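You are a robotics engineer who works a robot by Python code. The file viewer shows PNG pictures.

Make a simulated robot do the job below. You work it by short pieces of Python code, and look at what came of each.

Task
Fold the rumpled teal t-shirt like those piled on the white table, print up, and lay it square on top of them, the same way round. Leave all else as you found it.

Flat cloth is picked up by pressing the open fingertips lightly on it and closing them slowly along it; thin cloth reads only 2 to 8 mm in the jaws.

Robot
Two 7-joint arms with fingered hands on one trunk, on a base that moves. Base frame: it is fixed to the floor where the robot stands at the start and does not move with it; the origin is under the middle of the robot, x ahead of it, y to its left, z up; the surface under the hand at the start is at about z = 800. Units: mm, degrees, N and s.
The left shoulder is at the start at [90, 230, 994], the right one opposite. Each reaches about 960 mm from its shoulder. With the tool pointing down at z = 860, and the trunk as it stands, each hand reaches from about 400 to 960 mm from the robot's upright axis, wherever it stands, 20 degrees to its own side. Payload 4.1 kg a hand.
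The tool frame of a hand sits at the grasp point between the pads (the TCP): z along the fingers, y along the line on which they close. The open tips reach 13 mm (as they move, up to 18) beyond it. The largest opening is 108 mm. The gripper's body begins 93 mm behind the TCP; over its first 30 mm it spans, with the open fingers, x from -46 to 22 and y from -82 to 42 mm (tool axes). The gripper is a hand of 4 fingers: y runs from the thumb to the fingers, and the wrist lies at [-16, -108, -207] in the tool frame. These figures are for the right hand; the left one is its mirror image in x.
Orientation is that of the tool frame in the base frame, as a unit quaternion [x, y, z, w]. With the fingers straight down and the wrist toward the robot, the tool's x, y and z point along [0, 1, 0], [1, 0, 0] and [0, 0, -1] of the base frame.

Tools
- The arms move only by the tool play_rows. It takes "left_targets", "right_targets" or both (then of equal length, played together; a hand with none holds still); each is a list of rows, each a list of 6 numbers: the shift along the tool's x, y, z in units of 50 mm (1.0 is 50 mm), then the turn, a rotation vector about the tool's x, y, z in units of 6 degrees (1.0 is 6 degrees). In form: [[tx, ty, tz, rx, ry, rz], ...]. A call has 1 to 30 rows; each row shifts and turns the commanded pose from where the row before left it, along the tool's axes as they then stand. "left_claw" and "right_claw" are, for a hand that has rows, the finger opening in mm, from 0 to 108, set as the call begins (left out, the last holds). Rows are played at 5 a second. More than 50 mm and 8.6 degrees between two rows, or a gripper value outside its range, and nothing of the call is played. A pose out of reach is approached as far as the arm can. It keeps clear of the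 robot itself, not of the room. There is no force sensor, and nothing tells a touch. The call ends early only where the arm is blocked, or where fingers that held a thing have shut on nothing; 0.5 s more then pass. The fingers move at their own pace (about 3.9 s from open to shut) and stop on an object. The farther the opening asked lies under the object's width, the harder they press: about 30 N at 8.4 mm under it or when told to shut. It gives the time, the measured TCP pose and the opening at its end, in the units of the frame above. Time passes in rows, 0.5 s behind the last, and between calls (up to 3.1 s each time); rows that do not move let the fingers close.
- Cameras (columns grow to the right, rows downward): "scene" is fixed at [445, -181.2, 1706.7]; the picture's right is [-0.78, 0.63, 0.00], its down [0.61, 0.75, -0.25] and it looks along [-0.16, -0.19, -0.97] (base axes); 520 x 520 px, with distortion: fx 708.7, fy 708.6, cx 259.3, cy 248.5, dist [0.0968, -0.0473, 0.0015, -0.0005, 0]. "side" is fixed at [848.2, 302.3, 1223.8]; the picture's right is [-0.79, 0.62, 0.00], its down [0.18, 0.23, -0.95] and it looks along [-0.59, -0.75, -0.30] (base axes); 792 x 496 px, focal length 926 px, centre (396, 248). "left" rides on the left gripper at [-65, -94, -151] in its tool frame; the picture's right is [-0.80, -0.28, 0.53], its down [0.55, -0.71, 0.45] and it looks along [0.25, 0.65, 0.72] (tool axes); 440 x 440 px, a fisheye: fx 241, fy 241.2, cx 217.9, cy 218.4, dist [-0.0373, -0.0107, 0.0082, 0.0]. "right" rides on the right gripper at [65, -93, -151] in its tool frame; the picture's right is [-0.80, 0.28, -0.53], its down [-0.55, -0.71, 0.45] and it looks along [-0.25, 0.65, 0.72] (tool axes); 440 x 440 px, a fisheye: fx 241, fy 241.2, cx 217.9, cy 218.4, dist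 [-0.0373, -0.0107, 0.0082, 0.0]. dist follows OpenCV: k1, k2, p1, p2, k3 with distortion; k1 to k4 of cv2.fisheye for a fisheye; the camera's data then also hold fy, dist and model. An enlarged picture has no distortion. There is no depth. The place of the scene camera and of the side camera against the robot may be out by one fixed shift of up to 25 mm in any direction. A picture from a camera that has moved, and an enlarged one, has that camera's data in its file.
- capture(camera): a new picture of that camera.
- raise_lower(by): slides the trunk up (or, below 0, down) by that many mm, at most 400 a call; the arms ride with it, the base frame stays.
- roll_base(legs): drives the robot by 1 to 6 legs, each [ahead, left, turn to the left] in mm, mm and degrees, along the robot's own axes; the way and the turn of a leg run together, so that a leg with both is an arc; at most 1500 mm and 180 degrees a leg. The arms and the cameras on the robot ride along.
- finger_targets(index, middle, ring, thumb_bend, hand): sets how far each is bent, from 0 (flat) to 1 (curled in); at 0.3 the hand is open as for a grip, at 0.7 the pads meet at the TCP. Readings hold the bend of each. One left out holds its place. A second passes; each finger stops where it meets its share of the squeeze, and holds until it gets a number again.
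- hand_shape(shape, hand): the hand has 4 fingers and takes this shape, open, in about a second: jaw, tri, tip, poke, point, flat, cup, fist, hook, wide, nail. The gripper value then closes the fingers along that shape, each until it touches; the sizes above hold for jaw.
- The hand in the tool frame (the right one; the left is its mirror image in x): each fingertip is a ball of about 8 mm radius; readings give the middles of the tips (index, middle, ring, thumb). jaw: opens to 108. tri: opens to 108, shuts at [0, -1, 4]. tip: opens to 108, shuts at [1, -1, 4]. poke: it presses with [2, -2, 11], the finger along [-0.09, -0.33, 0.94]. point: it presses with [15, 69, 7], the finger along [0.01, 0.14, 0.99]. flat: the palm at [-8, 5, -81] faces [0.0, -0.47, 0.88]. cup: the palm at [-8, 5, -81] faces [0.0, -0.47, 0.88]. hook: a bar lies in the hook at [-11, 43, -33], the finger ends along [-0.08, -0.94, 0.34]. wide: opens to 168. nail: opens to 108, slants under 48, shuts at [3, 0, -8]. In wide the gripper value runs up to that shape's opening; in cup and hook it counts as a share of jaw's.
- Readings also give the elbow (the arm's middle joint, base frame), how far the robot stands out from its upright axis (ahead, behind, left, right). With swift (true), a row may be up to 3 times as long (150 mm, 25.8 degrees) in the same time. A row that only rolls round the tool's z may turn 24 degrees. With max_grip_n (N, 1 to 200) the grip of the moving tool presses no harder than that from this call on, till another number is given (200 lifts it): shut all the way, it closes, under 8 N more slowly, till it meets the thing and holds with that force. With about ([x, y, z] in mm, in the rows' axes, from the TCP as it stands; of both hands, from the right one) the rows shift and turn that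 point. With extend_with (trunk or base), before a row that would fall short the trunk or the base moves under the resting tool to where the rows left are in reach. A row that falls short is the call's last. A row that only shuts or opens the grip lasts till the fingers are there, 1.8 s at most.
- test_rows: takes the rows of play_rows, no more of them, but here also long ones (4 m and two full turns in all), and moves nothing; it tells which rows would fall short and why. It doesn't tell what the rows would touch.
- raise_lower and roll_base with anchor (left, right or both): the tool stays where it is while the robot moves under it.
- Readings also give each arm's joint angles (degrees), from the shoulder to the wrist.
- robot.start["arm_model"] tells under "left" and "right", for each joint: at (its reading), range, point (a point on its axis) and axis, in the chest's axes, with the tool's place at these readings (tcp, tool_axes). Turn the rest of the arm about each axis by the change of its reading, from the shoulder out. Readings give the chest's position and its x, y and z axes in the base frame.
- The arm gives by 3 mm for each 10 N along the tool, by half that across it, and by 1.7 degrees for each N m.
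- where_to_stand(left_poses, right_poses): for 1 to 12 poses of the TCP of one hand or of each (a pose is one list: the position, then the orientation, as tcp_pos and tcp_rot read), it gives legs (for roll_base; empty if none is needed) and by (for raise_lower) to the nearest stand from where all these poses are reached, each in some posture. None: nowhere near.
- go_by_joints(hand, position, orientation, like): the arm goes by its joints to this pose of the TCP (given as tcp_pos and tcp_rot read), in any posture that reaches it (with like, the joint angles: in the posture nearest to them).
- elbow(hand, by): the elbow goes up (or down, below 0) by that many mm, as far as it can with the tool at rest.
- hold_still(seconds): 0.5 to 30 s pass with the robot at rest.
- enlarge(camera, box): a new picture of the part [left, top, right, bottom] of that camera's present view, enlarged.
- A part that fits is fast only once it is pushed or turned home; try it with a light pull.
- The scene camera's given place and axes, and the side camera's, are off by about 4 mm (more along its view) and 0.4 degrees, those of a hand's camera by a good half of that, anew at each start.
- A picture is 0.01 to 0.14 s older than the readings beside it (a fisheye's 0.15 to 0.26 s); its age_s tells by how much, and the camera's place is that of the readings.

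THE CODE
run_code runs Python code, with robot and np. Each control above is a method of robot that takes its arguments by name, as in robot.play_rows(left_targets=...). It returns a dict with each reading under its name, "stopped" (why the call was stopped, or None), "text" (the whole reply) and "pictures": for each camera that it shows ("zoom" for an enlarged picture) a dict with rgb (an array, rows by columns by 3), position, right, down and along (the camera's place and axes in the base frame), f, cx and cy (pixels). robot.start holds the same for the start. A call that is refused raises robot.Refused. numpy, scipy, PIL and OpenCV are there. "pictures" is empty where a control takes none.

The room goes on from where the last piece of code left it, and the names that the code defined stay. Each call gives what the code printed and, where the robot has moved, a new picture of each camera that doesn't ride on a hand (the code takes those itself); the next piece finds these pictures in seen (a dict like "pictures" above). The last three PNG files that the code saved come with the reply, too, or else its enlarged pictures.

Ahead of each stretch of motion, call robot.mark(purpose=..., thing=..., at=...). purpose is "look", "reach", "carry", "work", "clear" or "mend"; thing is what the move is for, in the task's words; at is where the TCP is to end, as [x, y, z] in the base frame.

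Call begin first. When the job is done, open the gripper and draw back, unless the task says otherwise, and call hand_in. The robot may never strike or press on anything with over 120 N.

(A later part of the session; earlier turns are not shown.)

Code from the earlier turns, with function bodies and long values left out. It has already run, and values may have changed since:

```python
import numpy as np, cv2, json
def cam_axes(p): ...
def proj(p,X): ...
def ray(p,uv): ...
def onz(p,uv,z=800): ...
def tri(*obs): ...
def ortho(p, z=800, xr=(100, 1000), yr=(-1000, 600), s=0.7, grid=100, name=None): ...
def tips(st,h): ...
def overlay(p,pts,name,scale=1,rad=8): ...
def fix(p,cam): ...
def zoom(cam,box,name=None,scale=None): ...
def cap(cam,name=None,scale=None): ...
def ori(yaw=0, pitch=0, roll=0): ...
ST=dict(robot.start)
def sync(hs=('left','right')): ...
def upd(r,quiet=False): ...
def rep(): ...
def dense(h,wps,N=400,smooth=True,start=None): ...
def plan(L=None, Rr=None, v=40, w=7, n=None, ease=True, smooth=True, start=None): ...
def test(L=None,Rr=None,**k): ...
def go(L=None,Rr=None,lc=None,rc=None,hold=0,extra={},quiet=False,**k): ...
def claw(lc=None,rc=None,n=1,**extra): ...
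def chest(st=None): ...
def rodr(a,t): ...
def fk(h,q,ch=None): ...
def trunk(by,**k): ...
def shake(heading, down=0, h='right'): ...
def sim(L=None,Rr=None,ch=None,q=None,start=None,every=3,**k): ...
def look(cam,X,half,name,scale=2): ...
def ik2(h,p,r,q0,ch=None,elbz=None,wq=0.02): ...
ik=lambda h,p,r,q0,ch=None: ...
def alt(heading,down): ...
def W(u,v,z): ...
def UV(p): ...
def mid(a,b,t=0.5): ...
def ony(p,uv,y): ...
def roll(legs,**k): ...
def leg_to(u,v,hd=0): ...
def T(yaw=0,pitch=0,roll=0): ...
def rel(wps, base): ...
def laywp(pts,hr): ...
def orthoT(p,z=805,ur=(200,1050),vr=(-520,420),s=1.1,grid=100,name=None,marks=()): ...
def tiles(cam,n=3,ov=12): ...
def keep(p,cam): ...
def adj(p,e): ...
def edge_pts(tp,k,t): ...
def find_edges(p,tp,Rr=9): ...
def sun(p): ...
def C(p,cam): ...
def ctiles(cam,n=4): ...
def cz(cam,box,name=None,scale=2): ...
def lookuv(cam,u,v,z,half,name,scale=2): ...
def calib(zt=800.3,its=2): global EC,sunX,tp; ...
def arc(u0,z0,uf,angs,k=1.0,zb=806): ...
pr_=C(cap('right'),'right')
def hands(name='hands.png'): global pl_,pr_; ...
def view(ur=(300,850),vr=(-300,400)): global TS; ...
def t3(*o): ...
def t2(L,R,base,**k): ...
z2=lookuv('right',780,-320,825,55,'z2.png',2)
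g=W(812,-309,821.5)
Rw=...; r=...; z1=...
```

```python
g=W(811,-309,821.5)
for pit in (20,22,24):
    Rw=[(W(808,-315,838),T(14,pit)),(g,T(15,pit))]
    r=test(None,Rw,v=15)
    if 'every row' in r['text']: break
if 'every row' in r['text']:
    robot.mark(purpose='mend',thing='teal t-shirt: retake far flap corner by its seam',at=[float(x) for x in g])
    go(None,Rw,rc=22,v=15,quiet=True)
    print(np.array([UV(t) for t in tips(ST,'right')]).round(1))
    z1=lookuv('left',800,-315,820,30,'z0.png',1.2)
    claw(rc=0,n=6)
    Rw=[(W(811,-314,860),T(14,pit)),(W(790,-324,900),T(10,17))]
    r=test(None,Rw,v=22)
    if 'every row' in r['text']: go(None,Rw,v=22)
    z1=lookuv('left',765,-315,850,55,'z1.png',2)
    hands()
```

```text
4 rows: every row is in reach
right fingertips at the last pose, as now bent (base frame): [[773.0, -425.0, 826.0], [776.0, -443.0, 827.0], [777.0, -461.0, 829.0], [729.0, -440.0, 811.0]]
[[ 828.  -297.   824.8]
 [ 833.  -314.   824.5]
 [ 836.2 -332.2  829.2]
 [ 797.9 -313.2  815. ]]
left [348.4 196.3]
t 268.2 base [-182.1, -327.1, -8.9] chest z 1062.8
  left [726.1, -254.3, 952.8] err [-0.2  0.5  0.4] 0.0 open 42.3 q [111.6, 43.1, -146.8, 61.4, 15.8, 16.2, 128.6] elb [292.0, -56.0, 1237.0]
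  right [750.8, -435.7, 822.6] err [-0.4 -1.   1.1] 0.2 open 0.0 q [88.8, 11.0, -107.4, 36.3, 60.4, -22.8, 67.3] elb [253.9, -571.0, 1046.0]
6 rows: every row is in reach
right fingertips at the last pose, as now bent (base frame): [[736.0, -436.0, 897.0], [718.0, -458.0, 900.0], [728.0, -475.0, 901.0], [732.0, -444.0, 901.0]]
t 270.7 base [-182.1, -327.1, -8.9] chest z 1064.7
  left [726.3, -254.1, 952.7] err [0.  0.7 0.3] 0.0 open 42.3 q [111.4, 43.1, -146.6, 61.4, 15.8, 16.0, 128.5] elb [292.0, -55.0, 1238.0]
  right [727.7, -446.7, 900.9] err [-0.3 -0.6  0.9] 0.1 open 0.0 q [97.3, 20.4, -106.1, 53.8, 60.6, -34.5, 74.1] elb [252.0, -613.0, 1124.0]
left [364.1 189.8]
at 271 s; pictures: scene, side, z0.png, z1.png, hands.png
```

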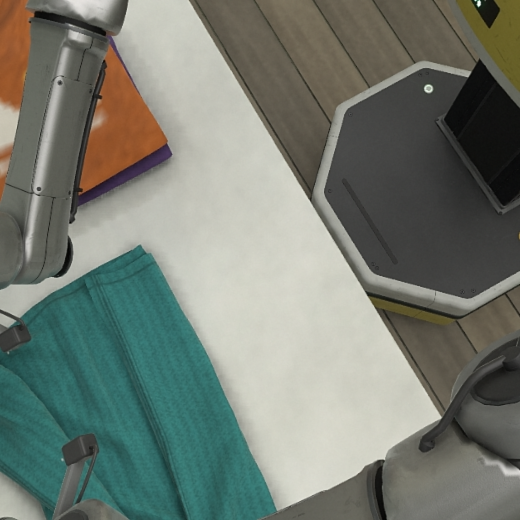

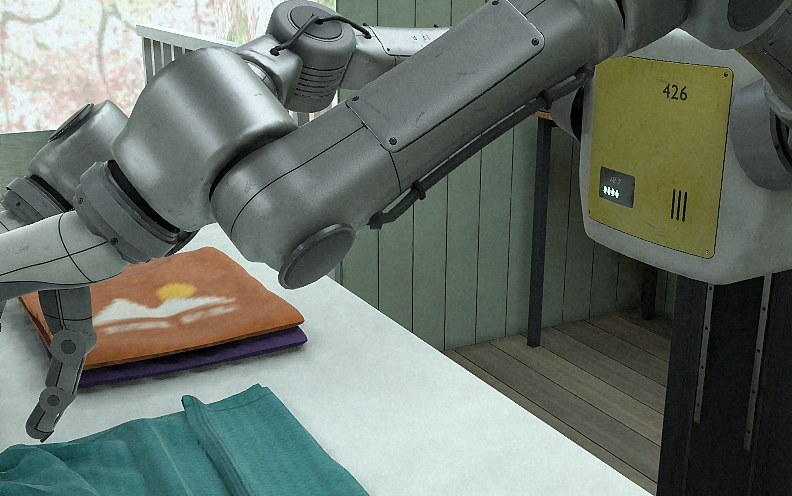

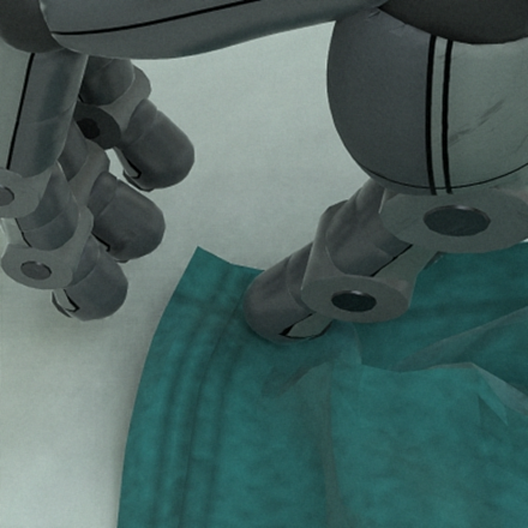

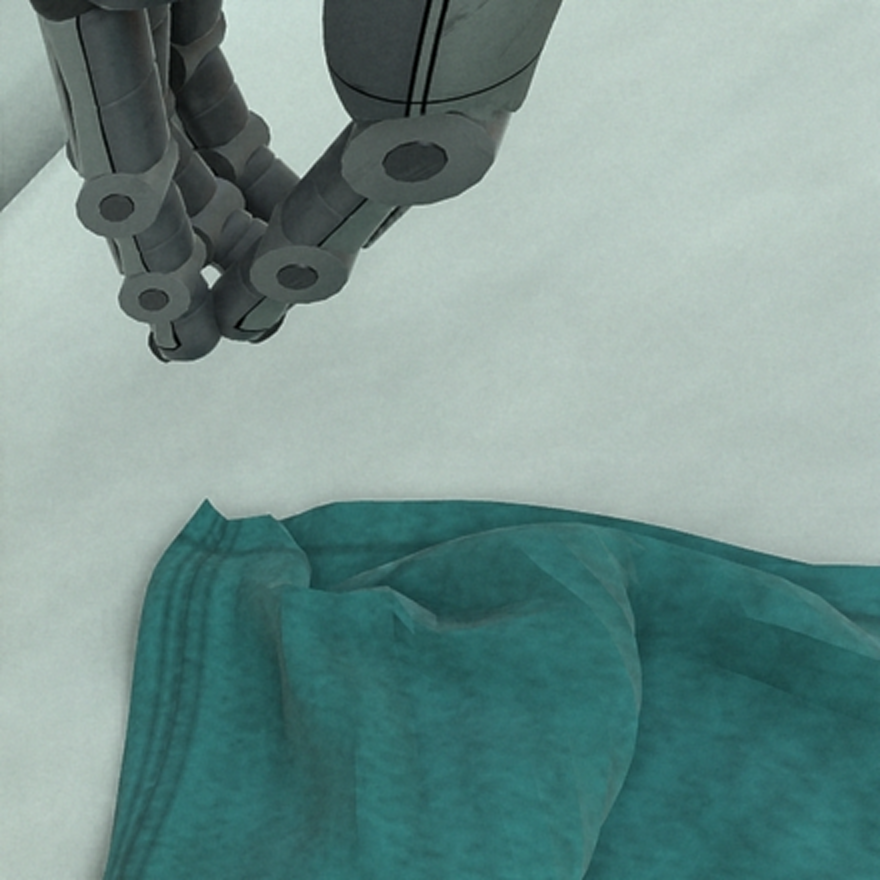

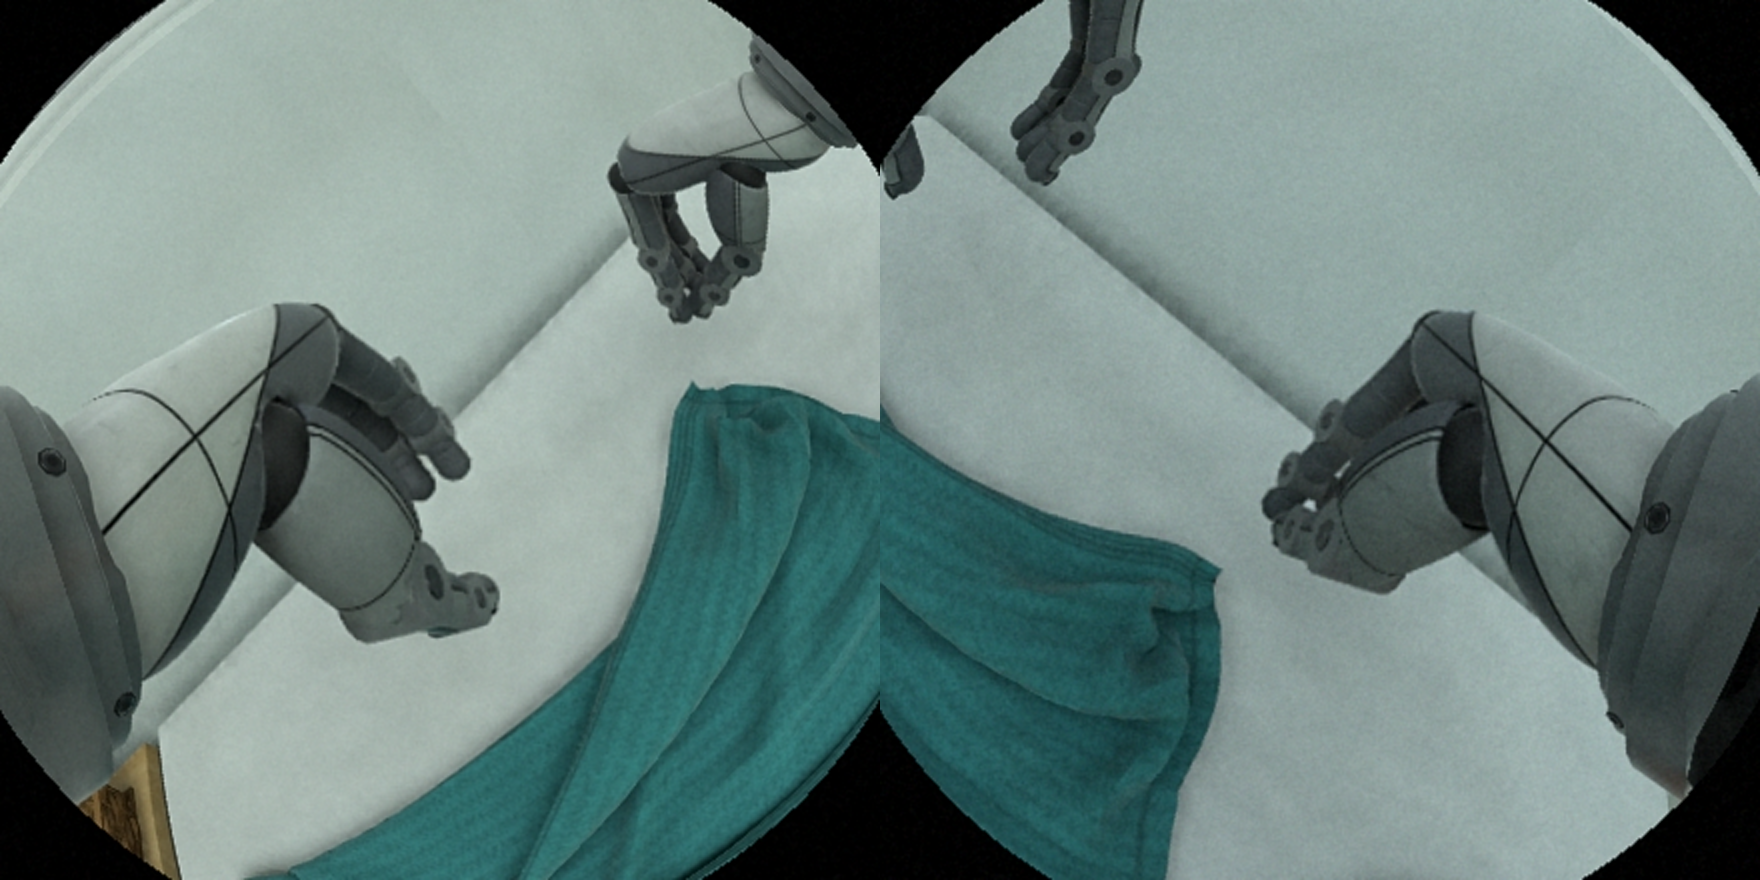

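```python
z1=lookuv('left',775,-315,812,35,'z1.png',2)
z2=lookuv('right',760,-315,812,50,'z2.png',2)
orthoT([pr_],z=810,ur=(560,880),vr=(-420,0),s=2.2,grid=50,name='o1.png');
```

```text
left [362.9 205.9]
right [144.3 324.2]
at 271 s; pictures: z1.png, z2.png, o1.png
```

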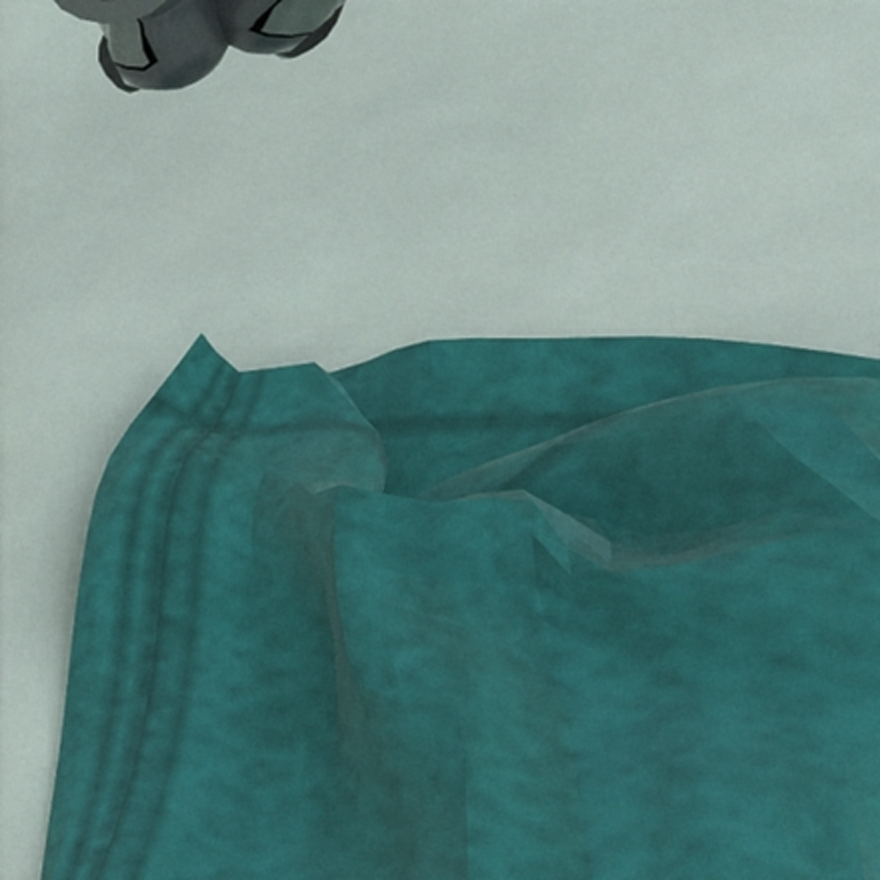

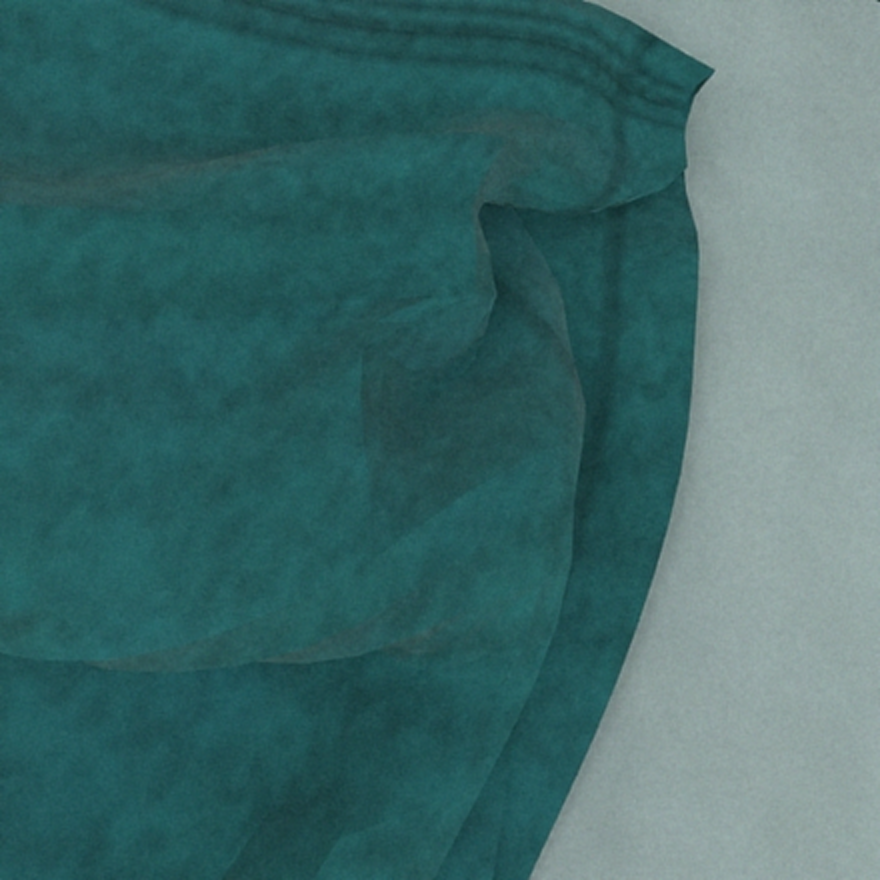

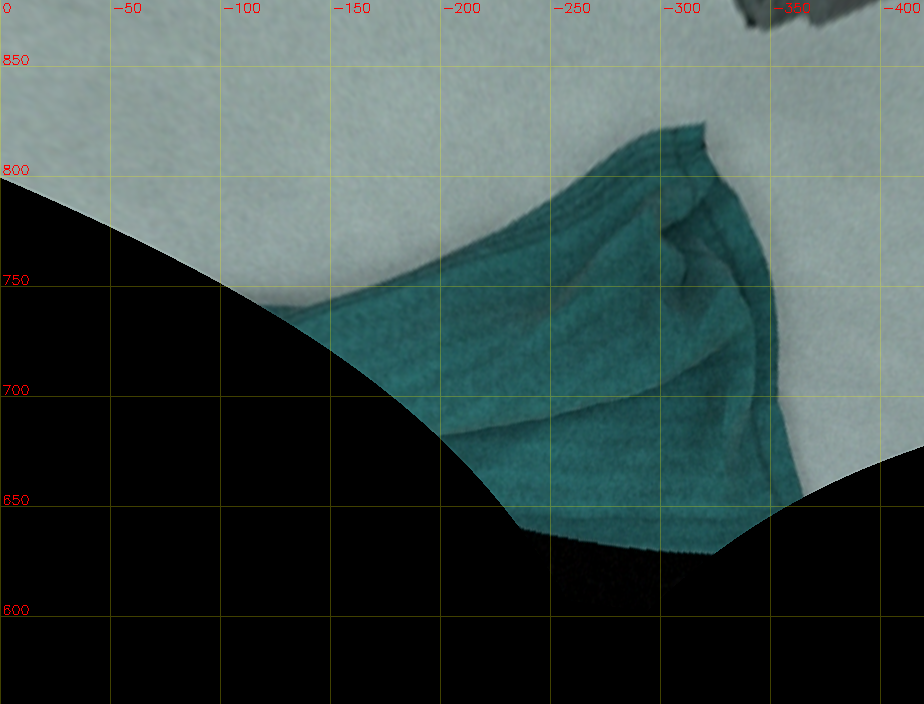

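```python
base=(-62,-352,0)
g=W(813,-306,813.5)
Rw=[(W(816,-310,850),T(20,7)),(g,T(20,6))]
print(t2(None,Rw,base))
L=[(W(715,-335,900),T(-35,5)),(W(735,-343,813),T(-35,3)),(W(690,-400,1000),T(-35,5)),(W(700,-430,1060),T(-35,5)),(W(734,-400,850),T(-35,5))]
R=[(W(494,-345,900),T(35,3)),(W(494,-343,813),T(35,3)),(W(475,-400,1000),T(35,3)),(W(475,-430,1060),T(35,3)),(W(490,-400,850),T(35,3))]
print(t2(L,R,base))
print(t2(None,R,base)); print(t2(L,None,base))
```

```text
every row is in reach
every row is in reach
every row is in reach
left hand would fall short: row 8, 12, 13, 15, 16, 17, 18, 19, 20, 21, 22, 25, 26, 27, 28, 29, 30 (row 8: the arm would meet the other arm; short by 16.0 mm and 2.0 degrees; the last pose is in reach with the trunk moved by 100.0 mm; with extend_with the robot
at 271 s; pictures: scene, side
```

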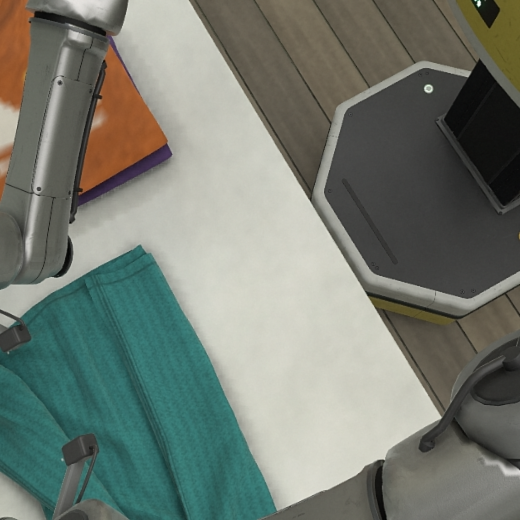

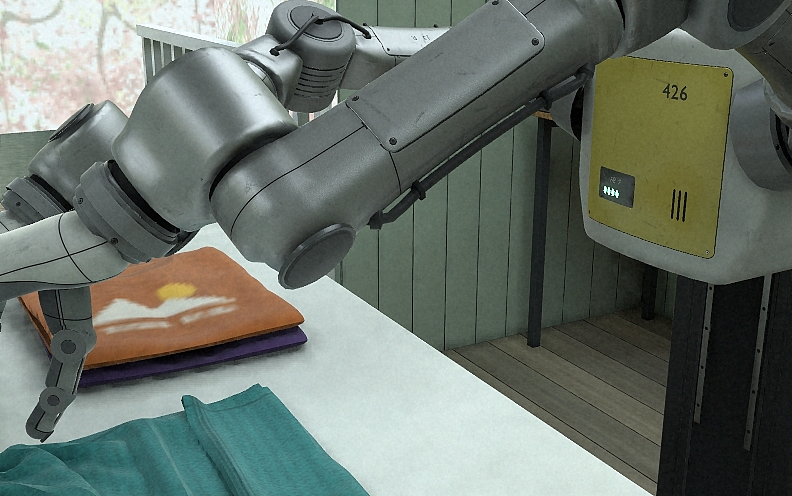

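```python
robot.mark(purpose='mend',thing='teal t-shirt: retake far flap corner',at=[float(x) for x in g])
r=roll([leg_to(-62,-352,0)])
print(r.get('stopped'))
for pit in (3,5,7,9):
    Rw=[(W(818,-311,852),T(20,pit+1)),(W(814,-307,813.5),T(20,pit))]
    r=test(None,Rw,v=22)
    if 'every row' in r['text']: break
if 'every row' in r['text']:
    go(None,Rw,rc=34,v=22,n=7)
    print(pit,np.array([UV(t) for t in tips(ST,'right')]).round(1))
    z1=lookuv('left',810,-310,815,30,'z0.png',1.3)
    z2=lookuv('right',810,-310,812,45,'z2.png',1.3)
```

```text
t 272.4 base [-117.0, -342.2, -9.1] chest z 1064.7
  left [790.9, -269.1, 953.7] err [0. 0. 0.] 0.0 open 42.3 q [111.5, 43.2, -146.6, 61.5, 15.8, 16.0, 128.5] elb [359.0, -68.0, 1238.0]
  right [792.0, -461.8, 901.4] err [0. 0. 0.] 0.0 open 0.0 q [97.2, 20.3, -106.1, 53.6, 60.6, -34.4, 74.0] elb [315.0, -625.0, 1124.0]
None
7 rows: every row is in reach
right fingertips at the last pose, as now bent (base frame): [[759.0, -423.0, 808.0], [760.0, -442.0, 809.0], [764.0, -460.0, 813.0], [751.0, -432.0, 811.0]]
t 274.4 base [-117.1, -342.2, -9.1] chest z 1064.8
  left [790.5, -269.2, 953.7] err [-0.4 -0.1  0. ] 0.0 open 42.3 q [111.4, 43.1, -146.6, 61.3, 15.9, 16.1, 128.5] elb [359.0, -69.0, 1238.0]
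  right [755.6, -433.3, 816.6] err [ 1.2 -0.1  3.1] 0.3 open 34.7 q [92.4, 13.2, -99.0, 43.2, 85.5, -38.3, 39.2] elb [319.0, -588.0, 1080.0]
3 [[ 834.9 -291.1  814.1]
 [ 841.9 -308.1  813.7]
 [ 848.6 -324.   816.9]
 [ 792.8 -317.5  812.4]]
left [376.1 218.3]
right [211.4 274.5]
at 274 s; pictures: scene, side, z0.png, z2.png
```

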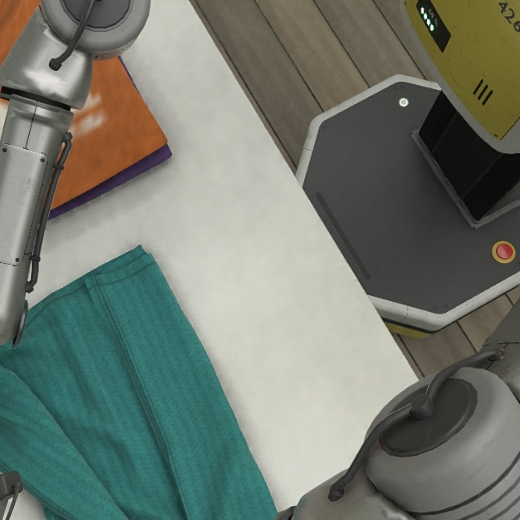

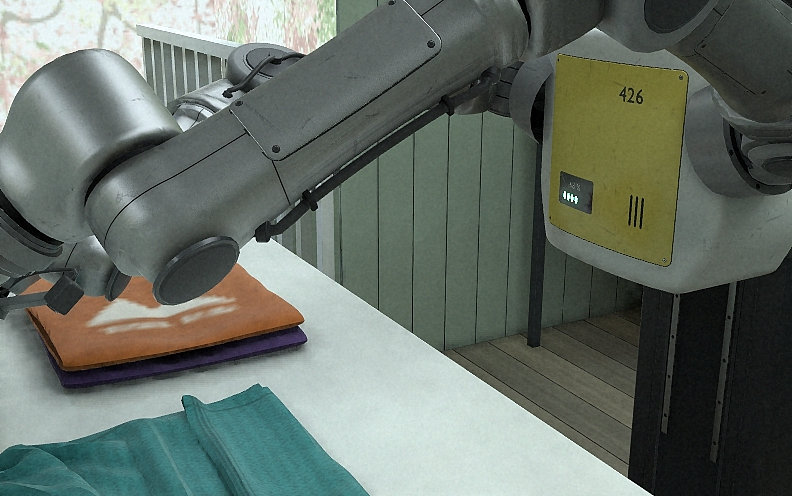

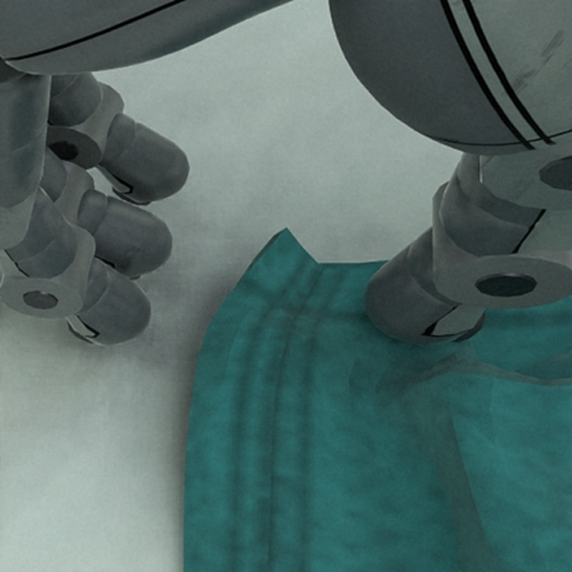

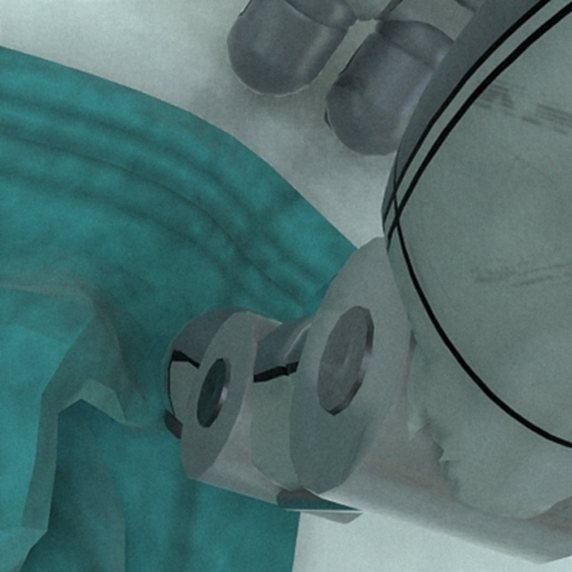

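```python
go(None,[(W(813,-307,808.5),T(20,2))],rc=0,n=1,ease=False,hold=7)
print(np.array([UV(t) for t in tips(ST,'right')]).round(1))
Rw=[(W(806,-314,850),T(16,3)),(W(778,-328,888),T(10,3))]
r=test(None,Rw,v=22)
if 'every row' in r['text']: go(None,Rw,v=22)
z1=lookuv('left',765,-315,850,50,'z1.png',2)
hands()
```

```text
t 276.4 base [-117.1, -342.1, -9.1] chest z 1064.7
  left [790.3, -269.0, 954.1] err [-0.6  0.1  0.4] 0.0 open 42.3 q [111.3, 43.0, -146.7, 61.1, 15.9, 16.2, 128.5] elb [359.0, -69.0, 1237.0]
  right [753.2, -433.3, 814.6] err [-0.3 -0.3  6.1] 0.3 open 1.3 q [92.1, 12.3, -98.0, 41.2, 87.2, -39.8, 36.6] elb [319.0, -582.0, 1077.0]
[[ 807.5 -298.6  812.1]
 [ 814.4 -317.1  812.4]
 [ 823.2 -333.8  813. ]
 [ 799.6 -311.9  812.7]]
6 rows: every row is in reach
right fingertips at the last pose, as now bent (base frame): [[717.0, -438.0, 883.0], [713.0, -458.0, 884.0], [716.0, -476.0, 886.0], [704.0, -447.0, 886.0]]
t 278.9 base [-117.1, -342.1, -9.1] chest z 1064.6
  left [791.2, -269.1, 953.5] err [ 0.3  0.  -0.2] 0.0 open 42.3 q [111.4, 43.2, -146.5, 61.3, 15.2, 16.2, 129.0] elb [359.0, -68.0, 1238.0]
  right [715.0, -448.2, 887.8] err [-0.6 -0.  -0.2] 0.2 open 0.0 q [102.7, 25.4, -106.6, 68.6, 76.1, -43.5, 69.3] elb [306.0, -645.0, 1169.0]
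left [405.3 211.7]
at 282 s; pictures: scene, side, z1.png, hands.png
```

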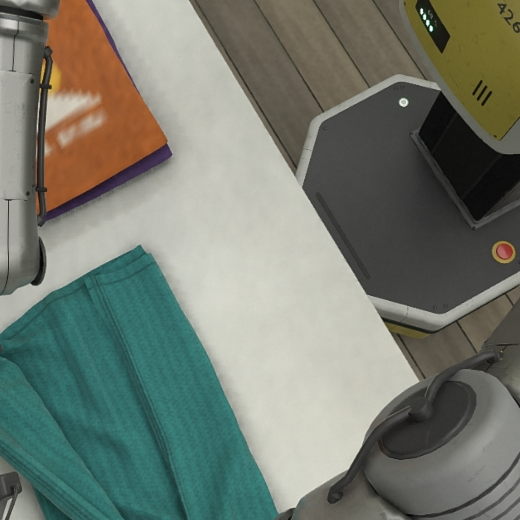

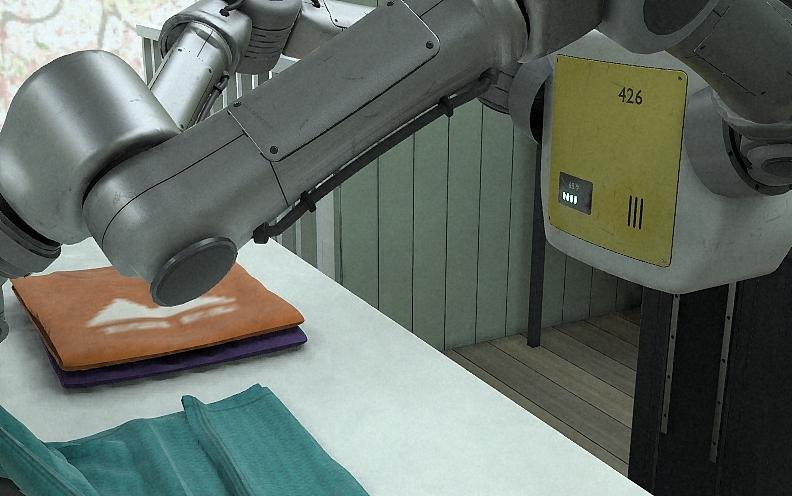

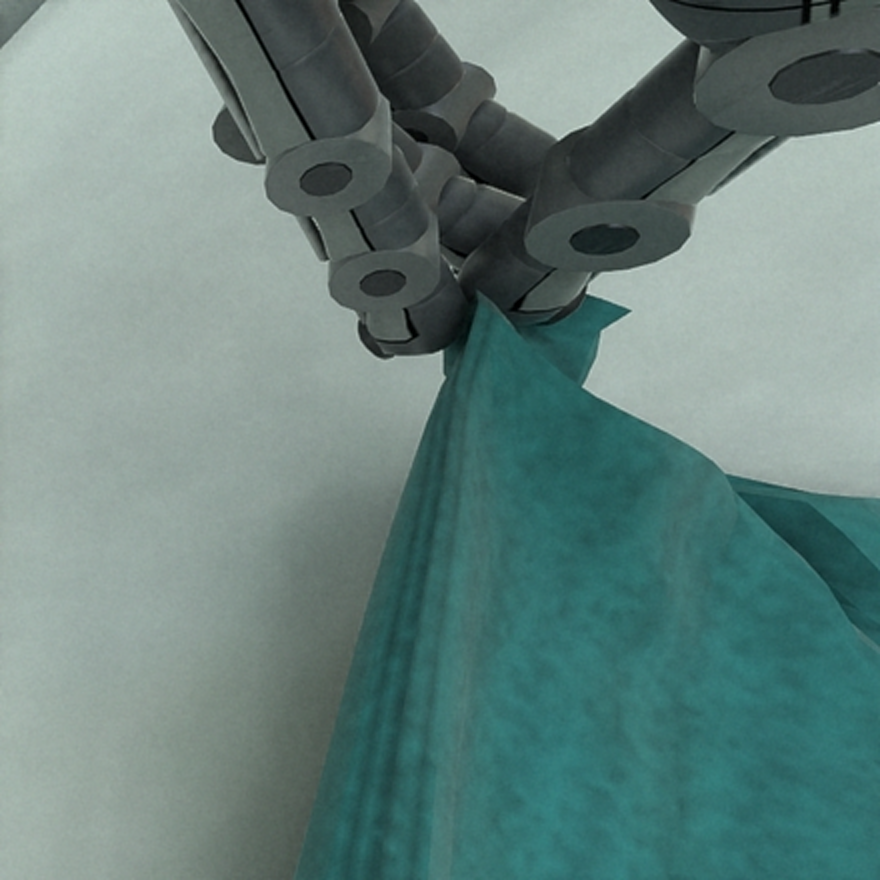

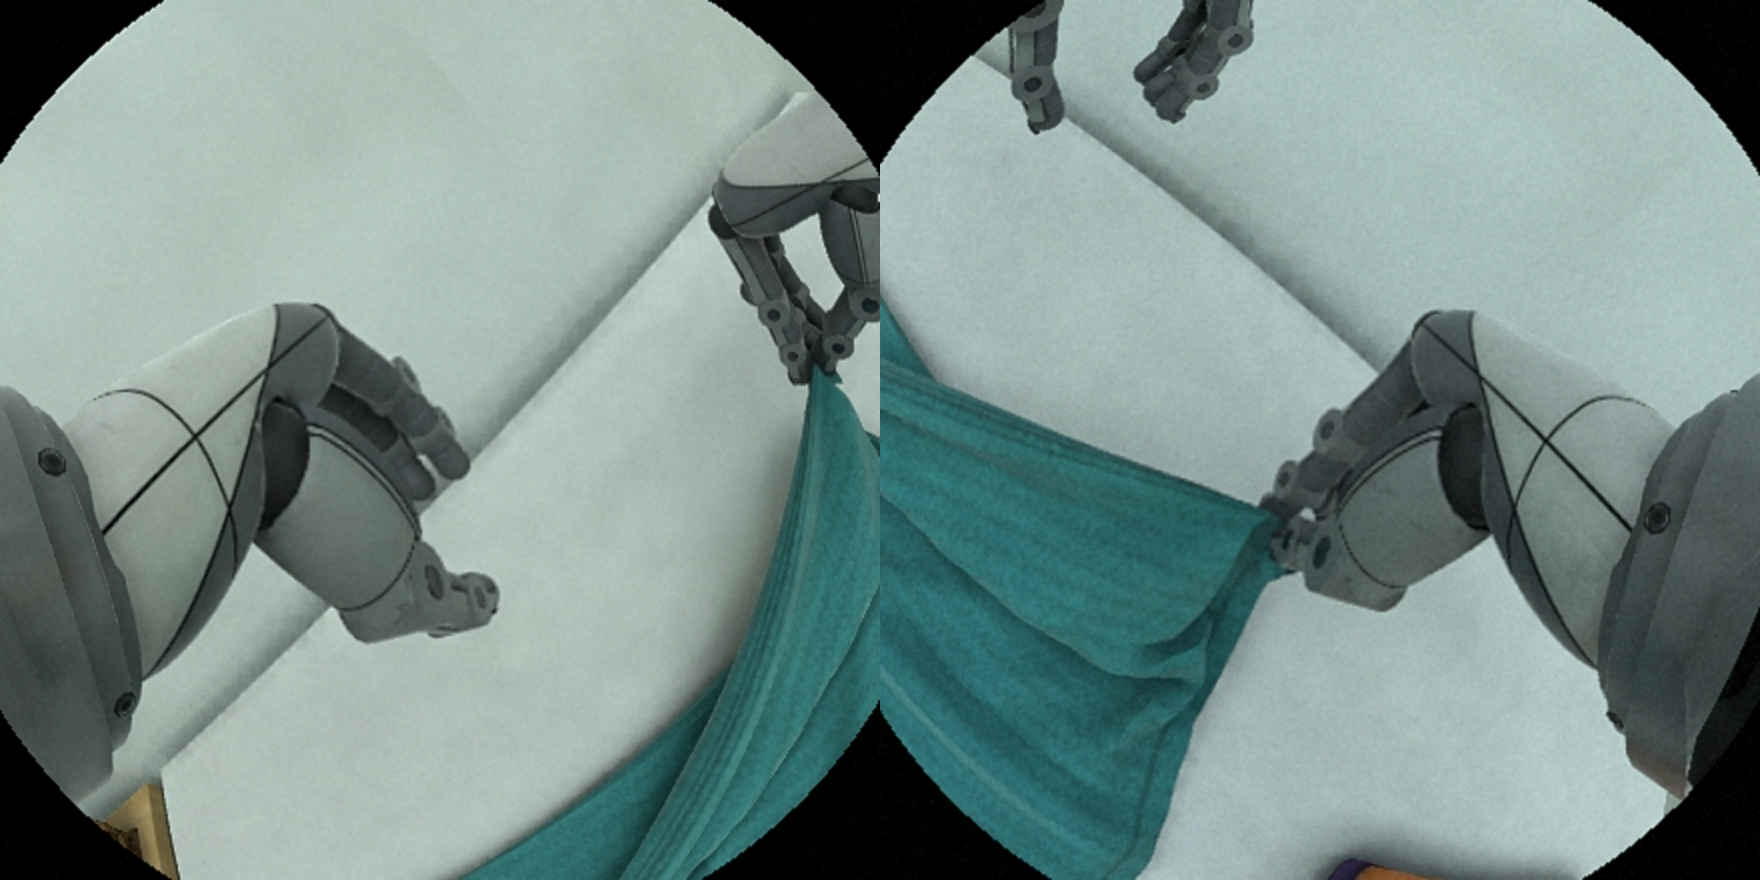

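```python
Rw=[(W(748,-335,881),T(6,5)),(W(712,-339,869),T(2,9)),(W(676,-340,838),T(0,14))]
r=test(None,Rw,v=20)
if 'every row' in r['text']:
    robot.mark(purpose='work',thing='teal t-shirt: fold far flap back in',at=[float(x) for x in Rw[-1][0]])
    go(None,Rw,v=20)
    TS=[C(p,'scene') for p in tiles('scene',2)]
    orthoT(TS,z=808,ur=(450,800),vr=(-450,0),s=2.2,grid=50,name='o1.png')
    hands()
    cz('side',[0,350,260,496],'z2.png',1.6);
```

```text
8 rows: every row is in reach
right fingertips at the last pose, as now bent (base frame): [[619.0, -433.0, 833.0], [610.0, -453.0, 834.0], [609.0, -471.0, 836.0], [606.0, -441.0, 834.0]]
t 289.9 base [-117.1, -342.2, -9.1] chest z 1064.3
  left [791.1, -269.3, 953.3] err [ 0.2 -0.2 -0.4] 0.0 open 42.3 q [111.4, 43.2, -146.5, 61.2, 15.2, 16.2, 129.0] elb [359.0, -68.0, 1237.0]
  right [613.1, -443.5, 837.2] err [ 0.2  0.2 -0.8] 0.3 open 0.0 q [99.9, 33.1, -111.3, 100.2, 38.2, -60.7, 115.6] elb [293.0, -700.0, 1163.0]
at 291 s; pictures: scene, side, o1.png, hands.png, z2.png
```

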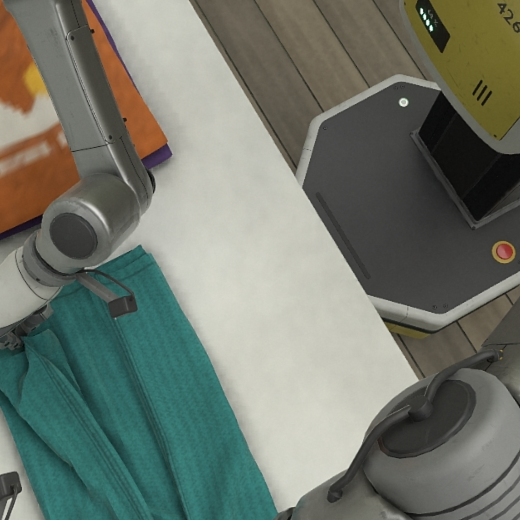

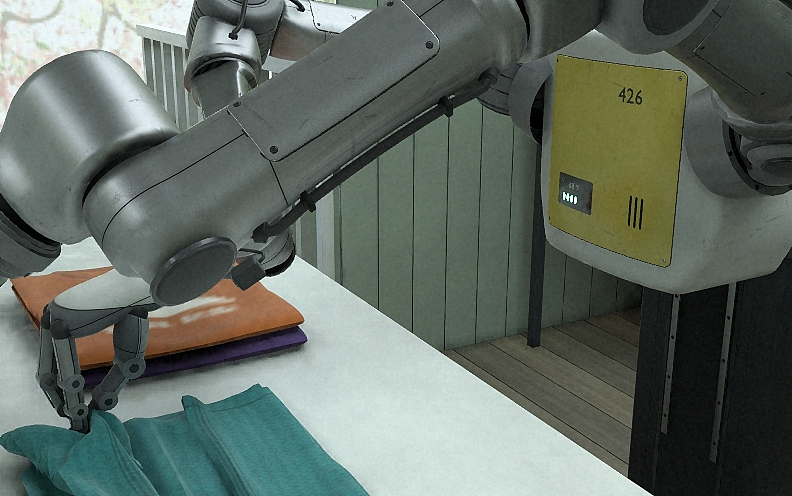

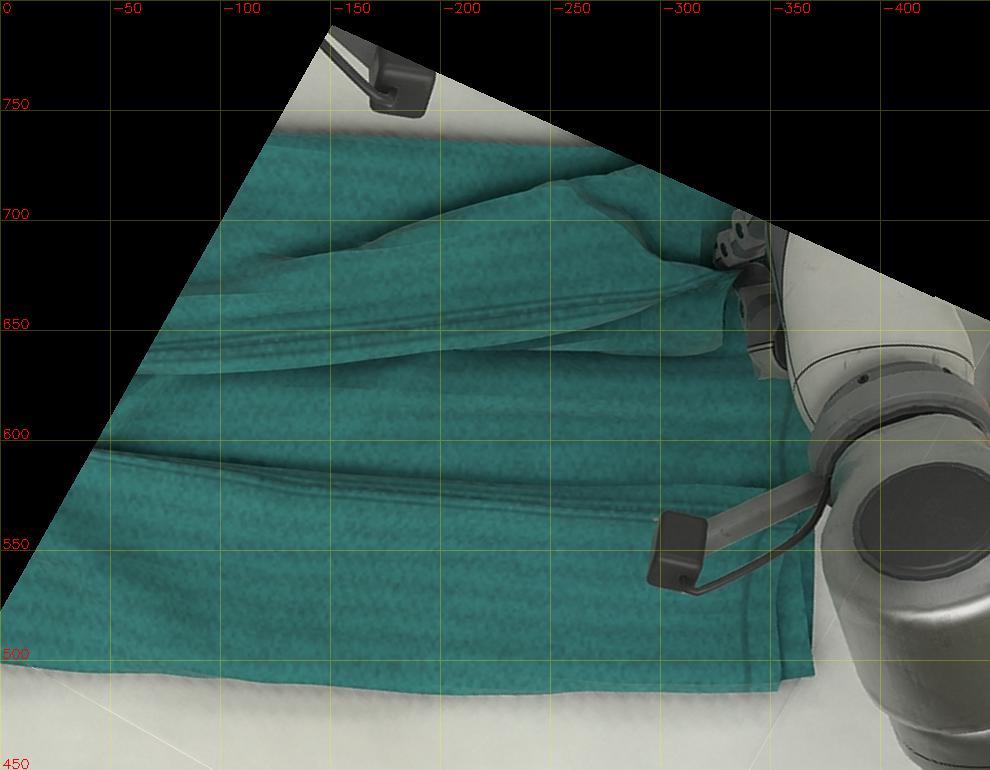

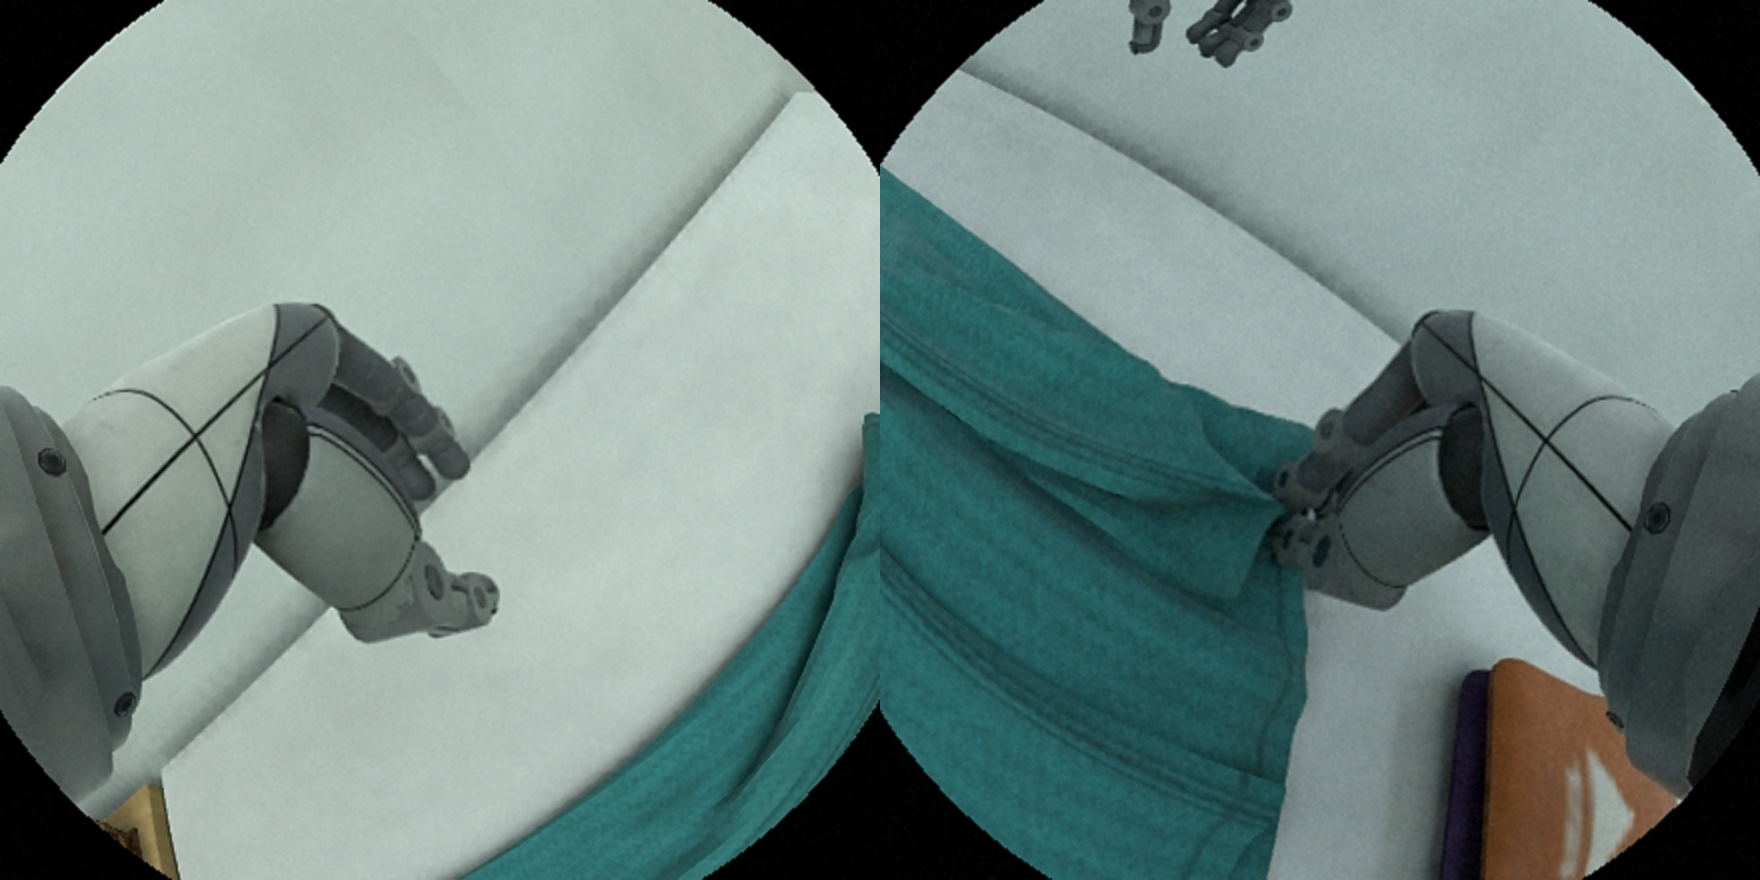

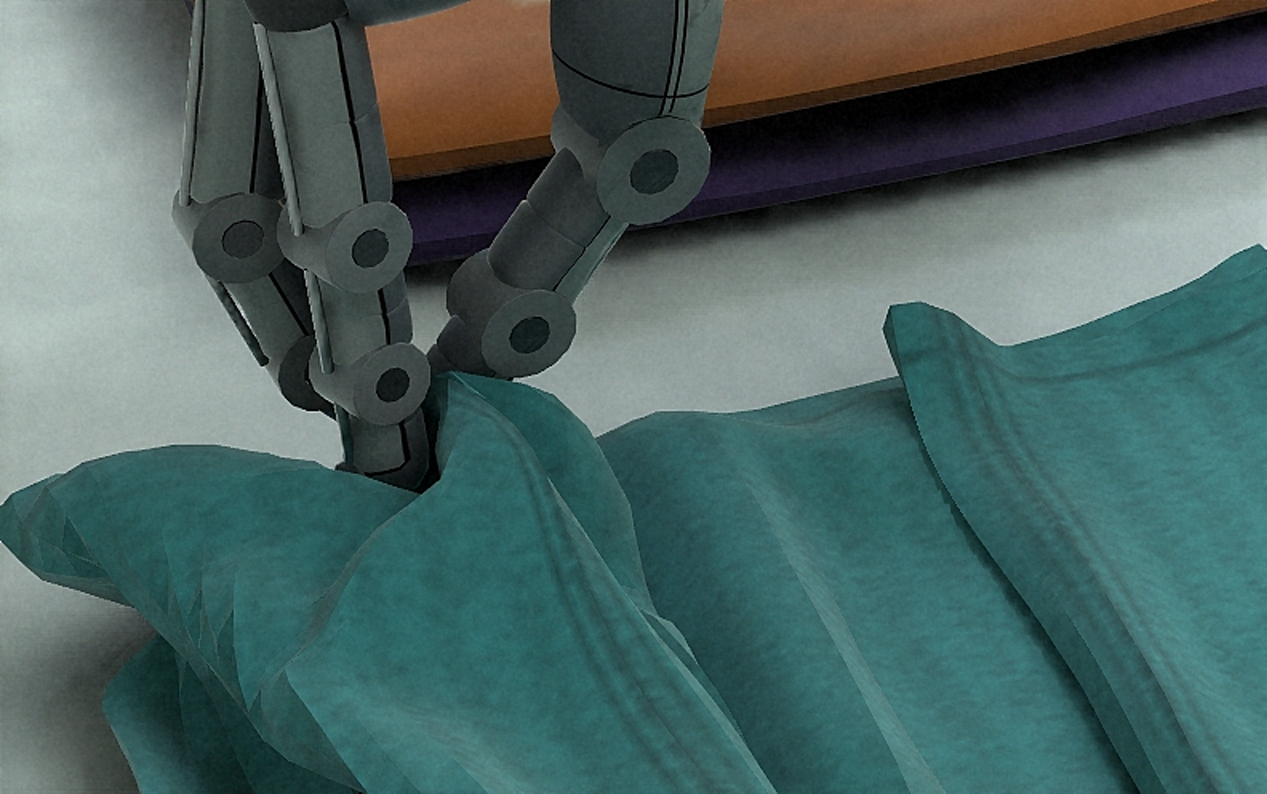

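```python
go(None,[(W(660,-347,842),T(0,14)),(W(646,-351,836),T(0,14))],v=12)
TS=[C(p,'scene') for p in tiles('scene',2)]
orthoT(TS,z=808,ur=(450,800),vr=(-450,0),s=2.2,grid=50,name='o1.png')
z2=lookuv('right',690,-290,815,75,'z1.png',1.8)
z3=cz('side',[0,350,260,496],'z2.png',1.6);
```

```text
t 292.6 base [-117.1, -342.2, -9.1] chest z 1065.1
  left [791.2, -269.4, 953.1] err [ 0.3 -0.3 -0.6] 0.0 open 42.3 q [111.3, 43.2, -146.4, 61.2, 15.2, 16.1, 128.9] elb [359.0, -68.0, 1237.0]
  right [582.1, -449.9, 834.6] err [ 0.5 -0.1 -1.4] 0.3 open 0.0 q [100.0, 35.6, -112.0, 107.0, 35.6, -63.9, 119.1] elb [287.0, -715.0, 1168.0]
right [157.2 207.9]
at 300 s; pictures: scene, side, o1.png, z1.png, z2.png
```

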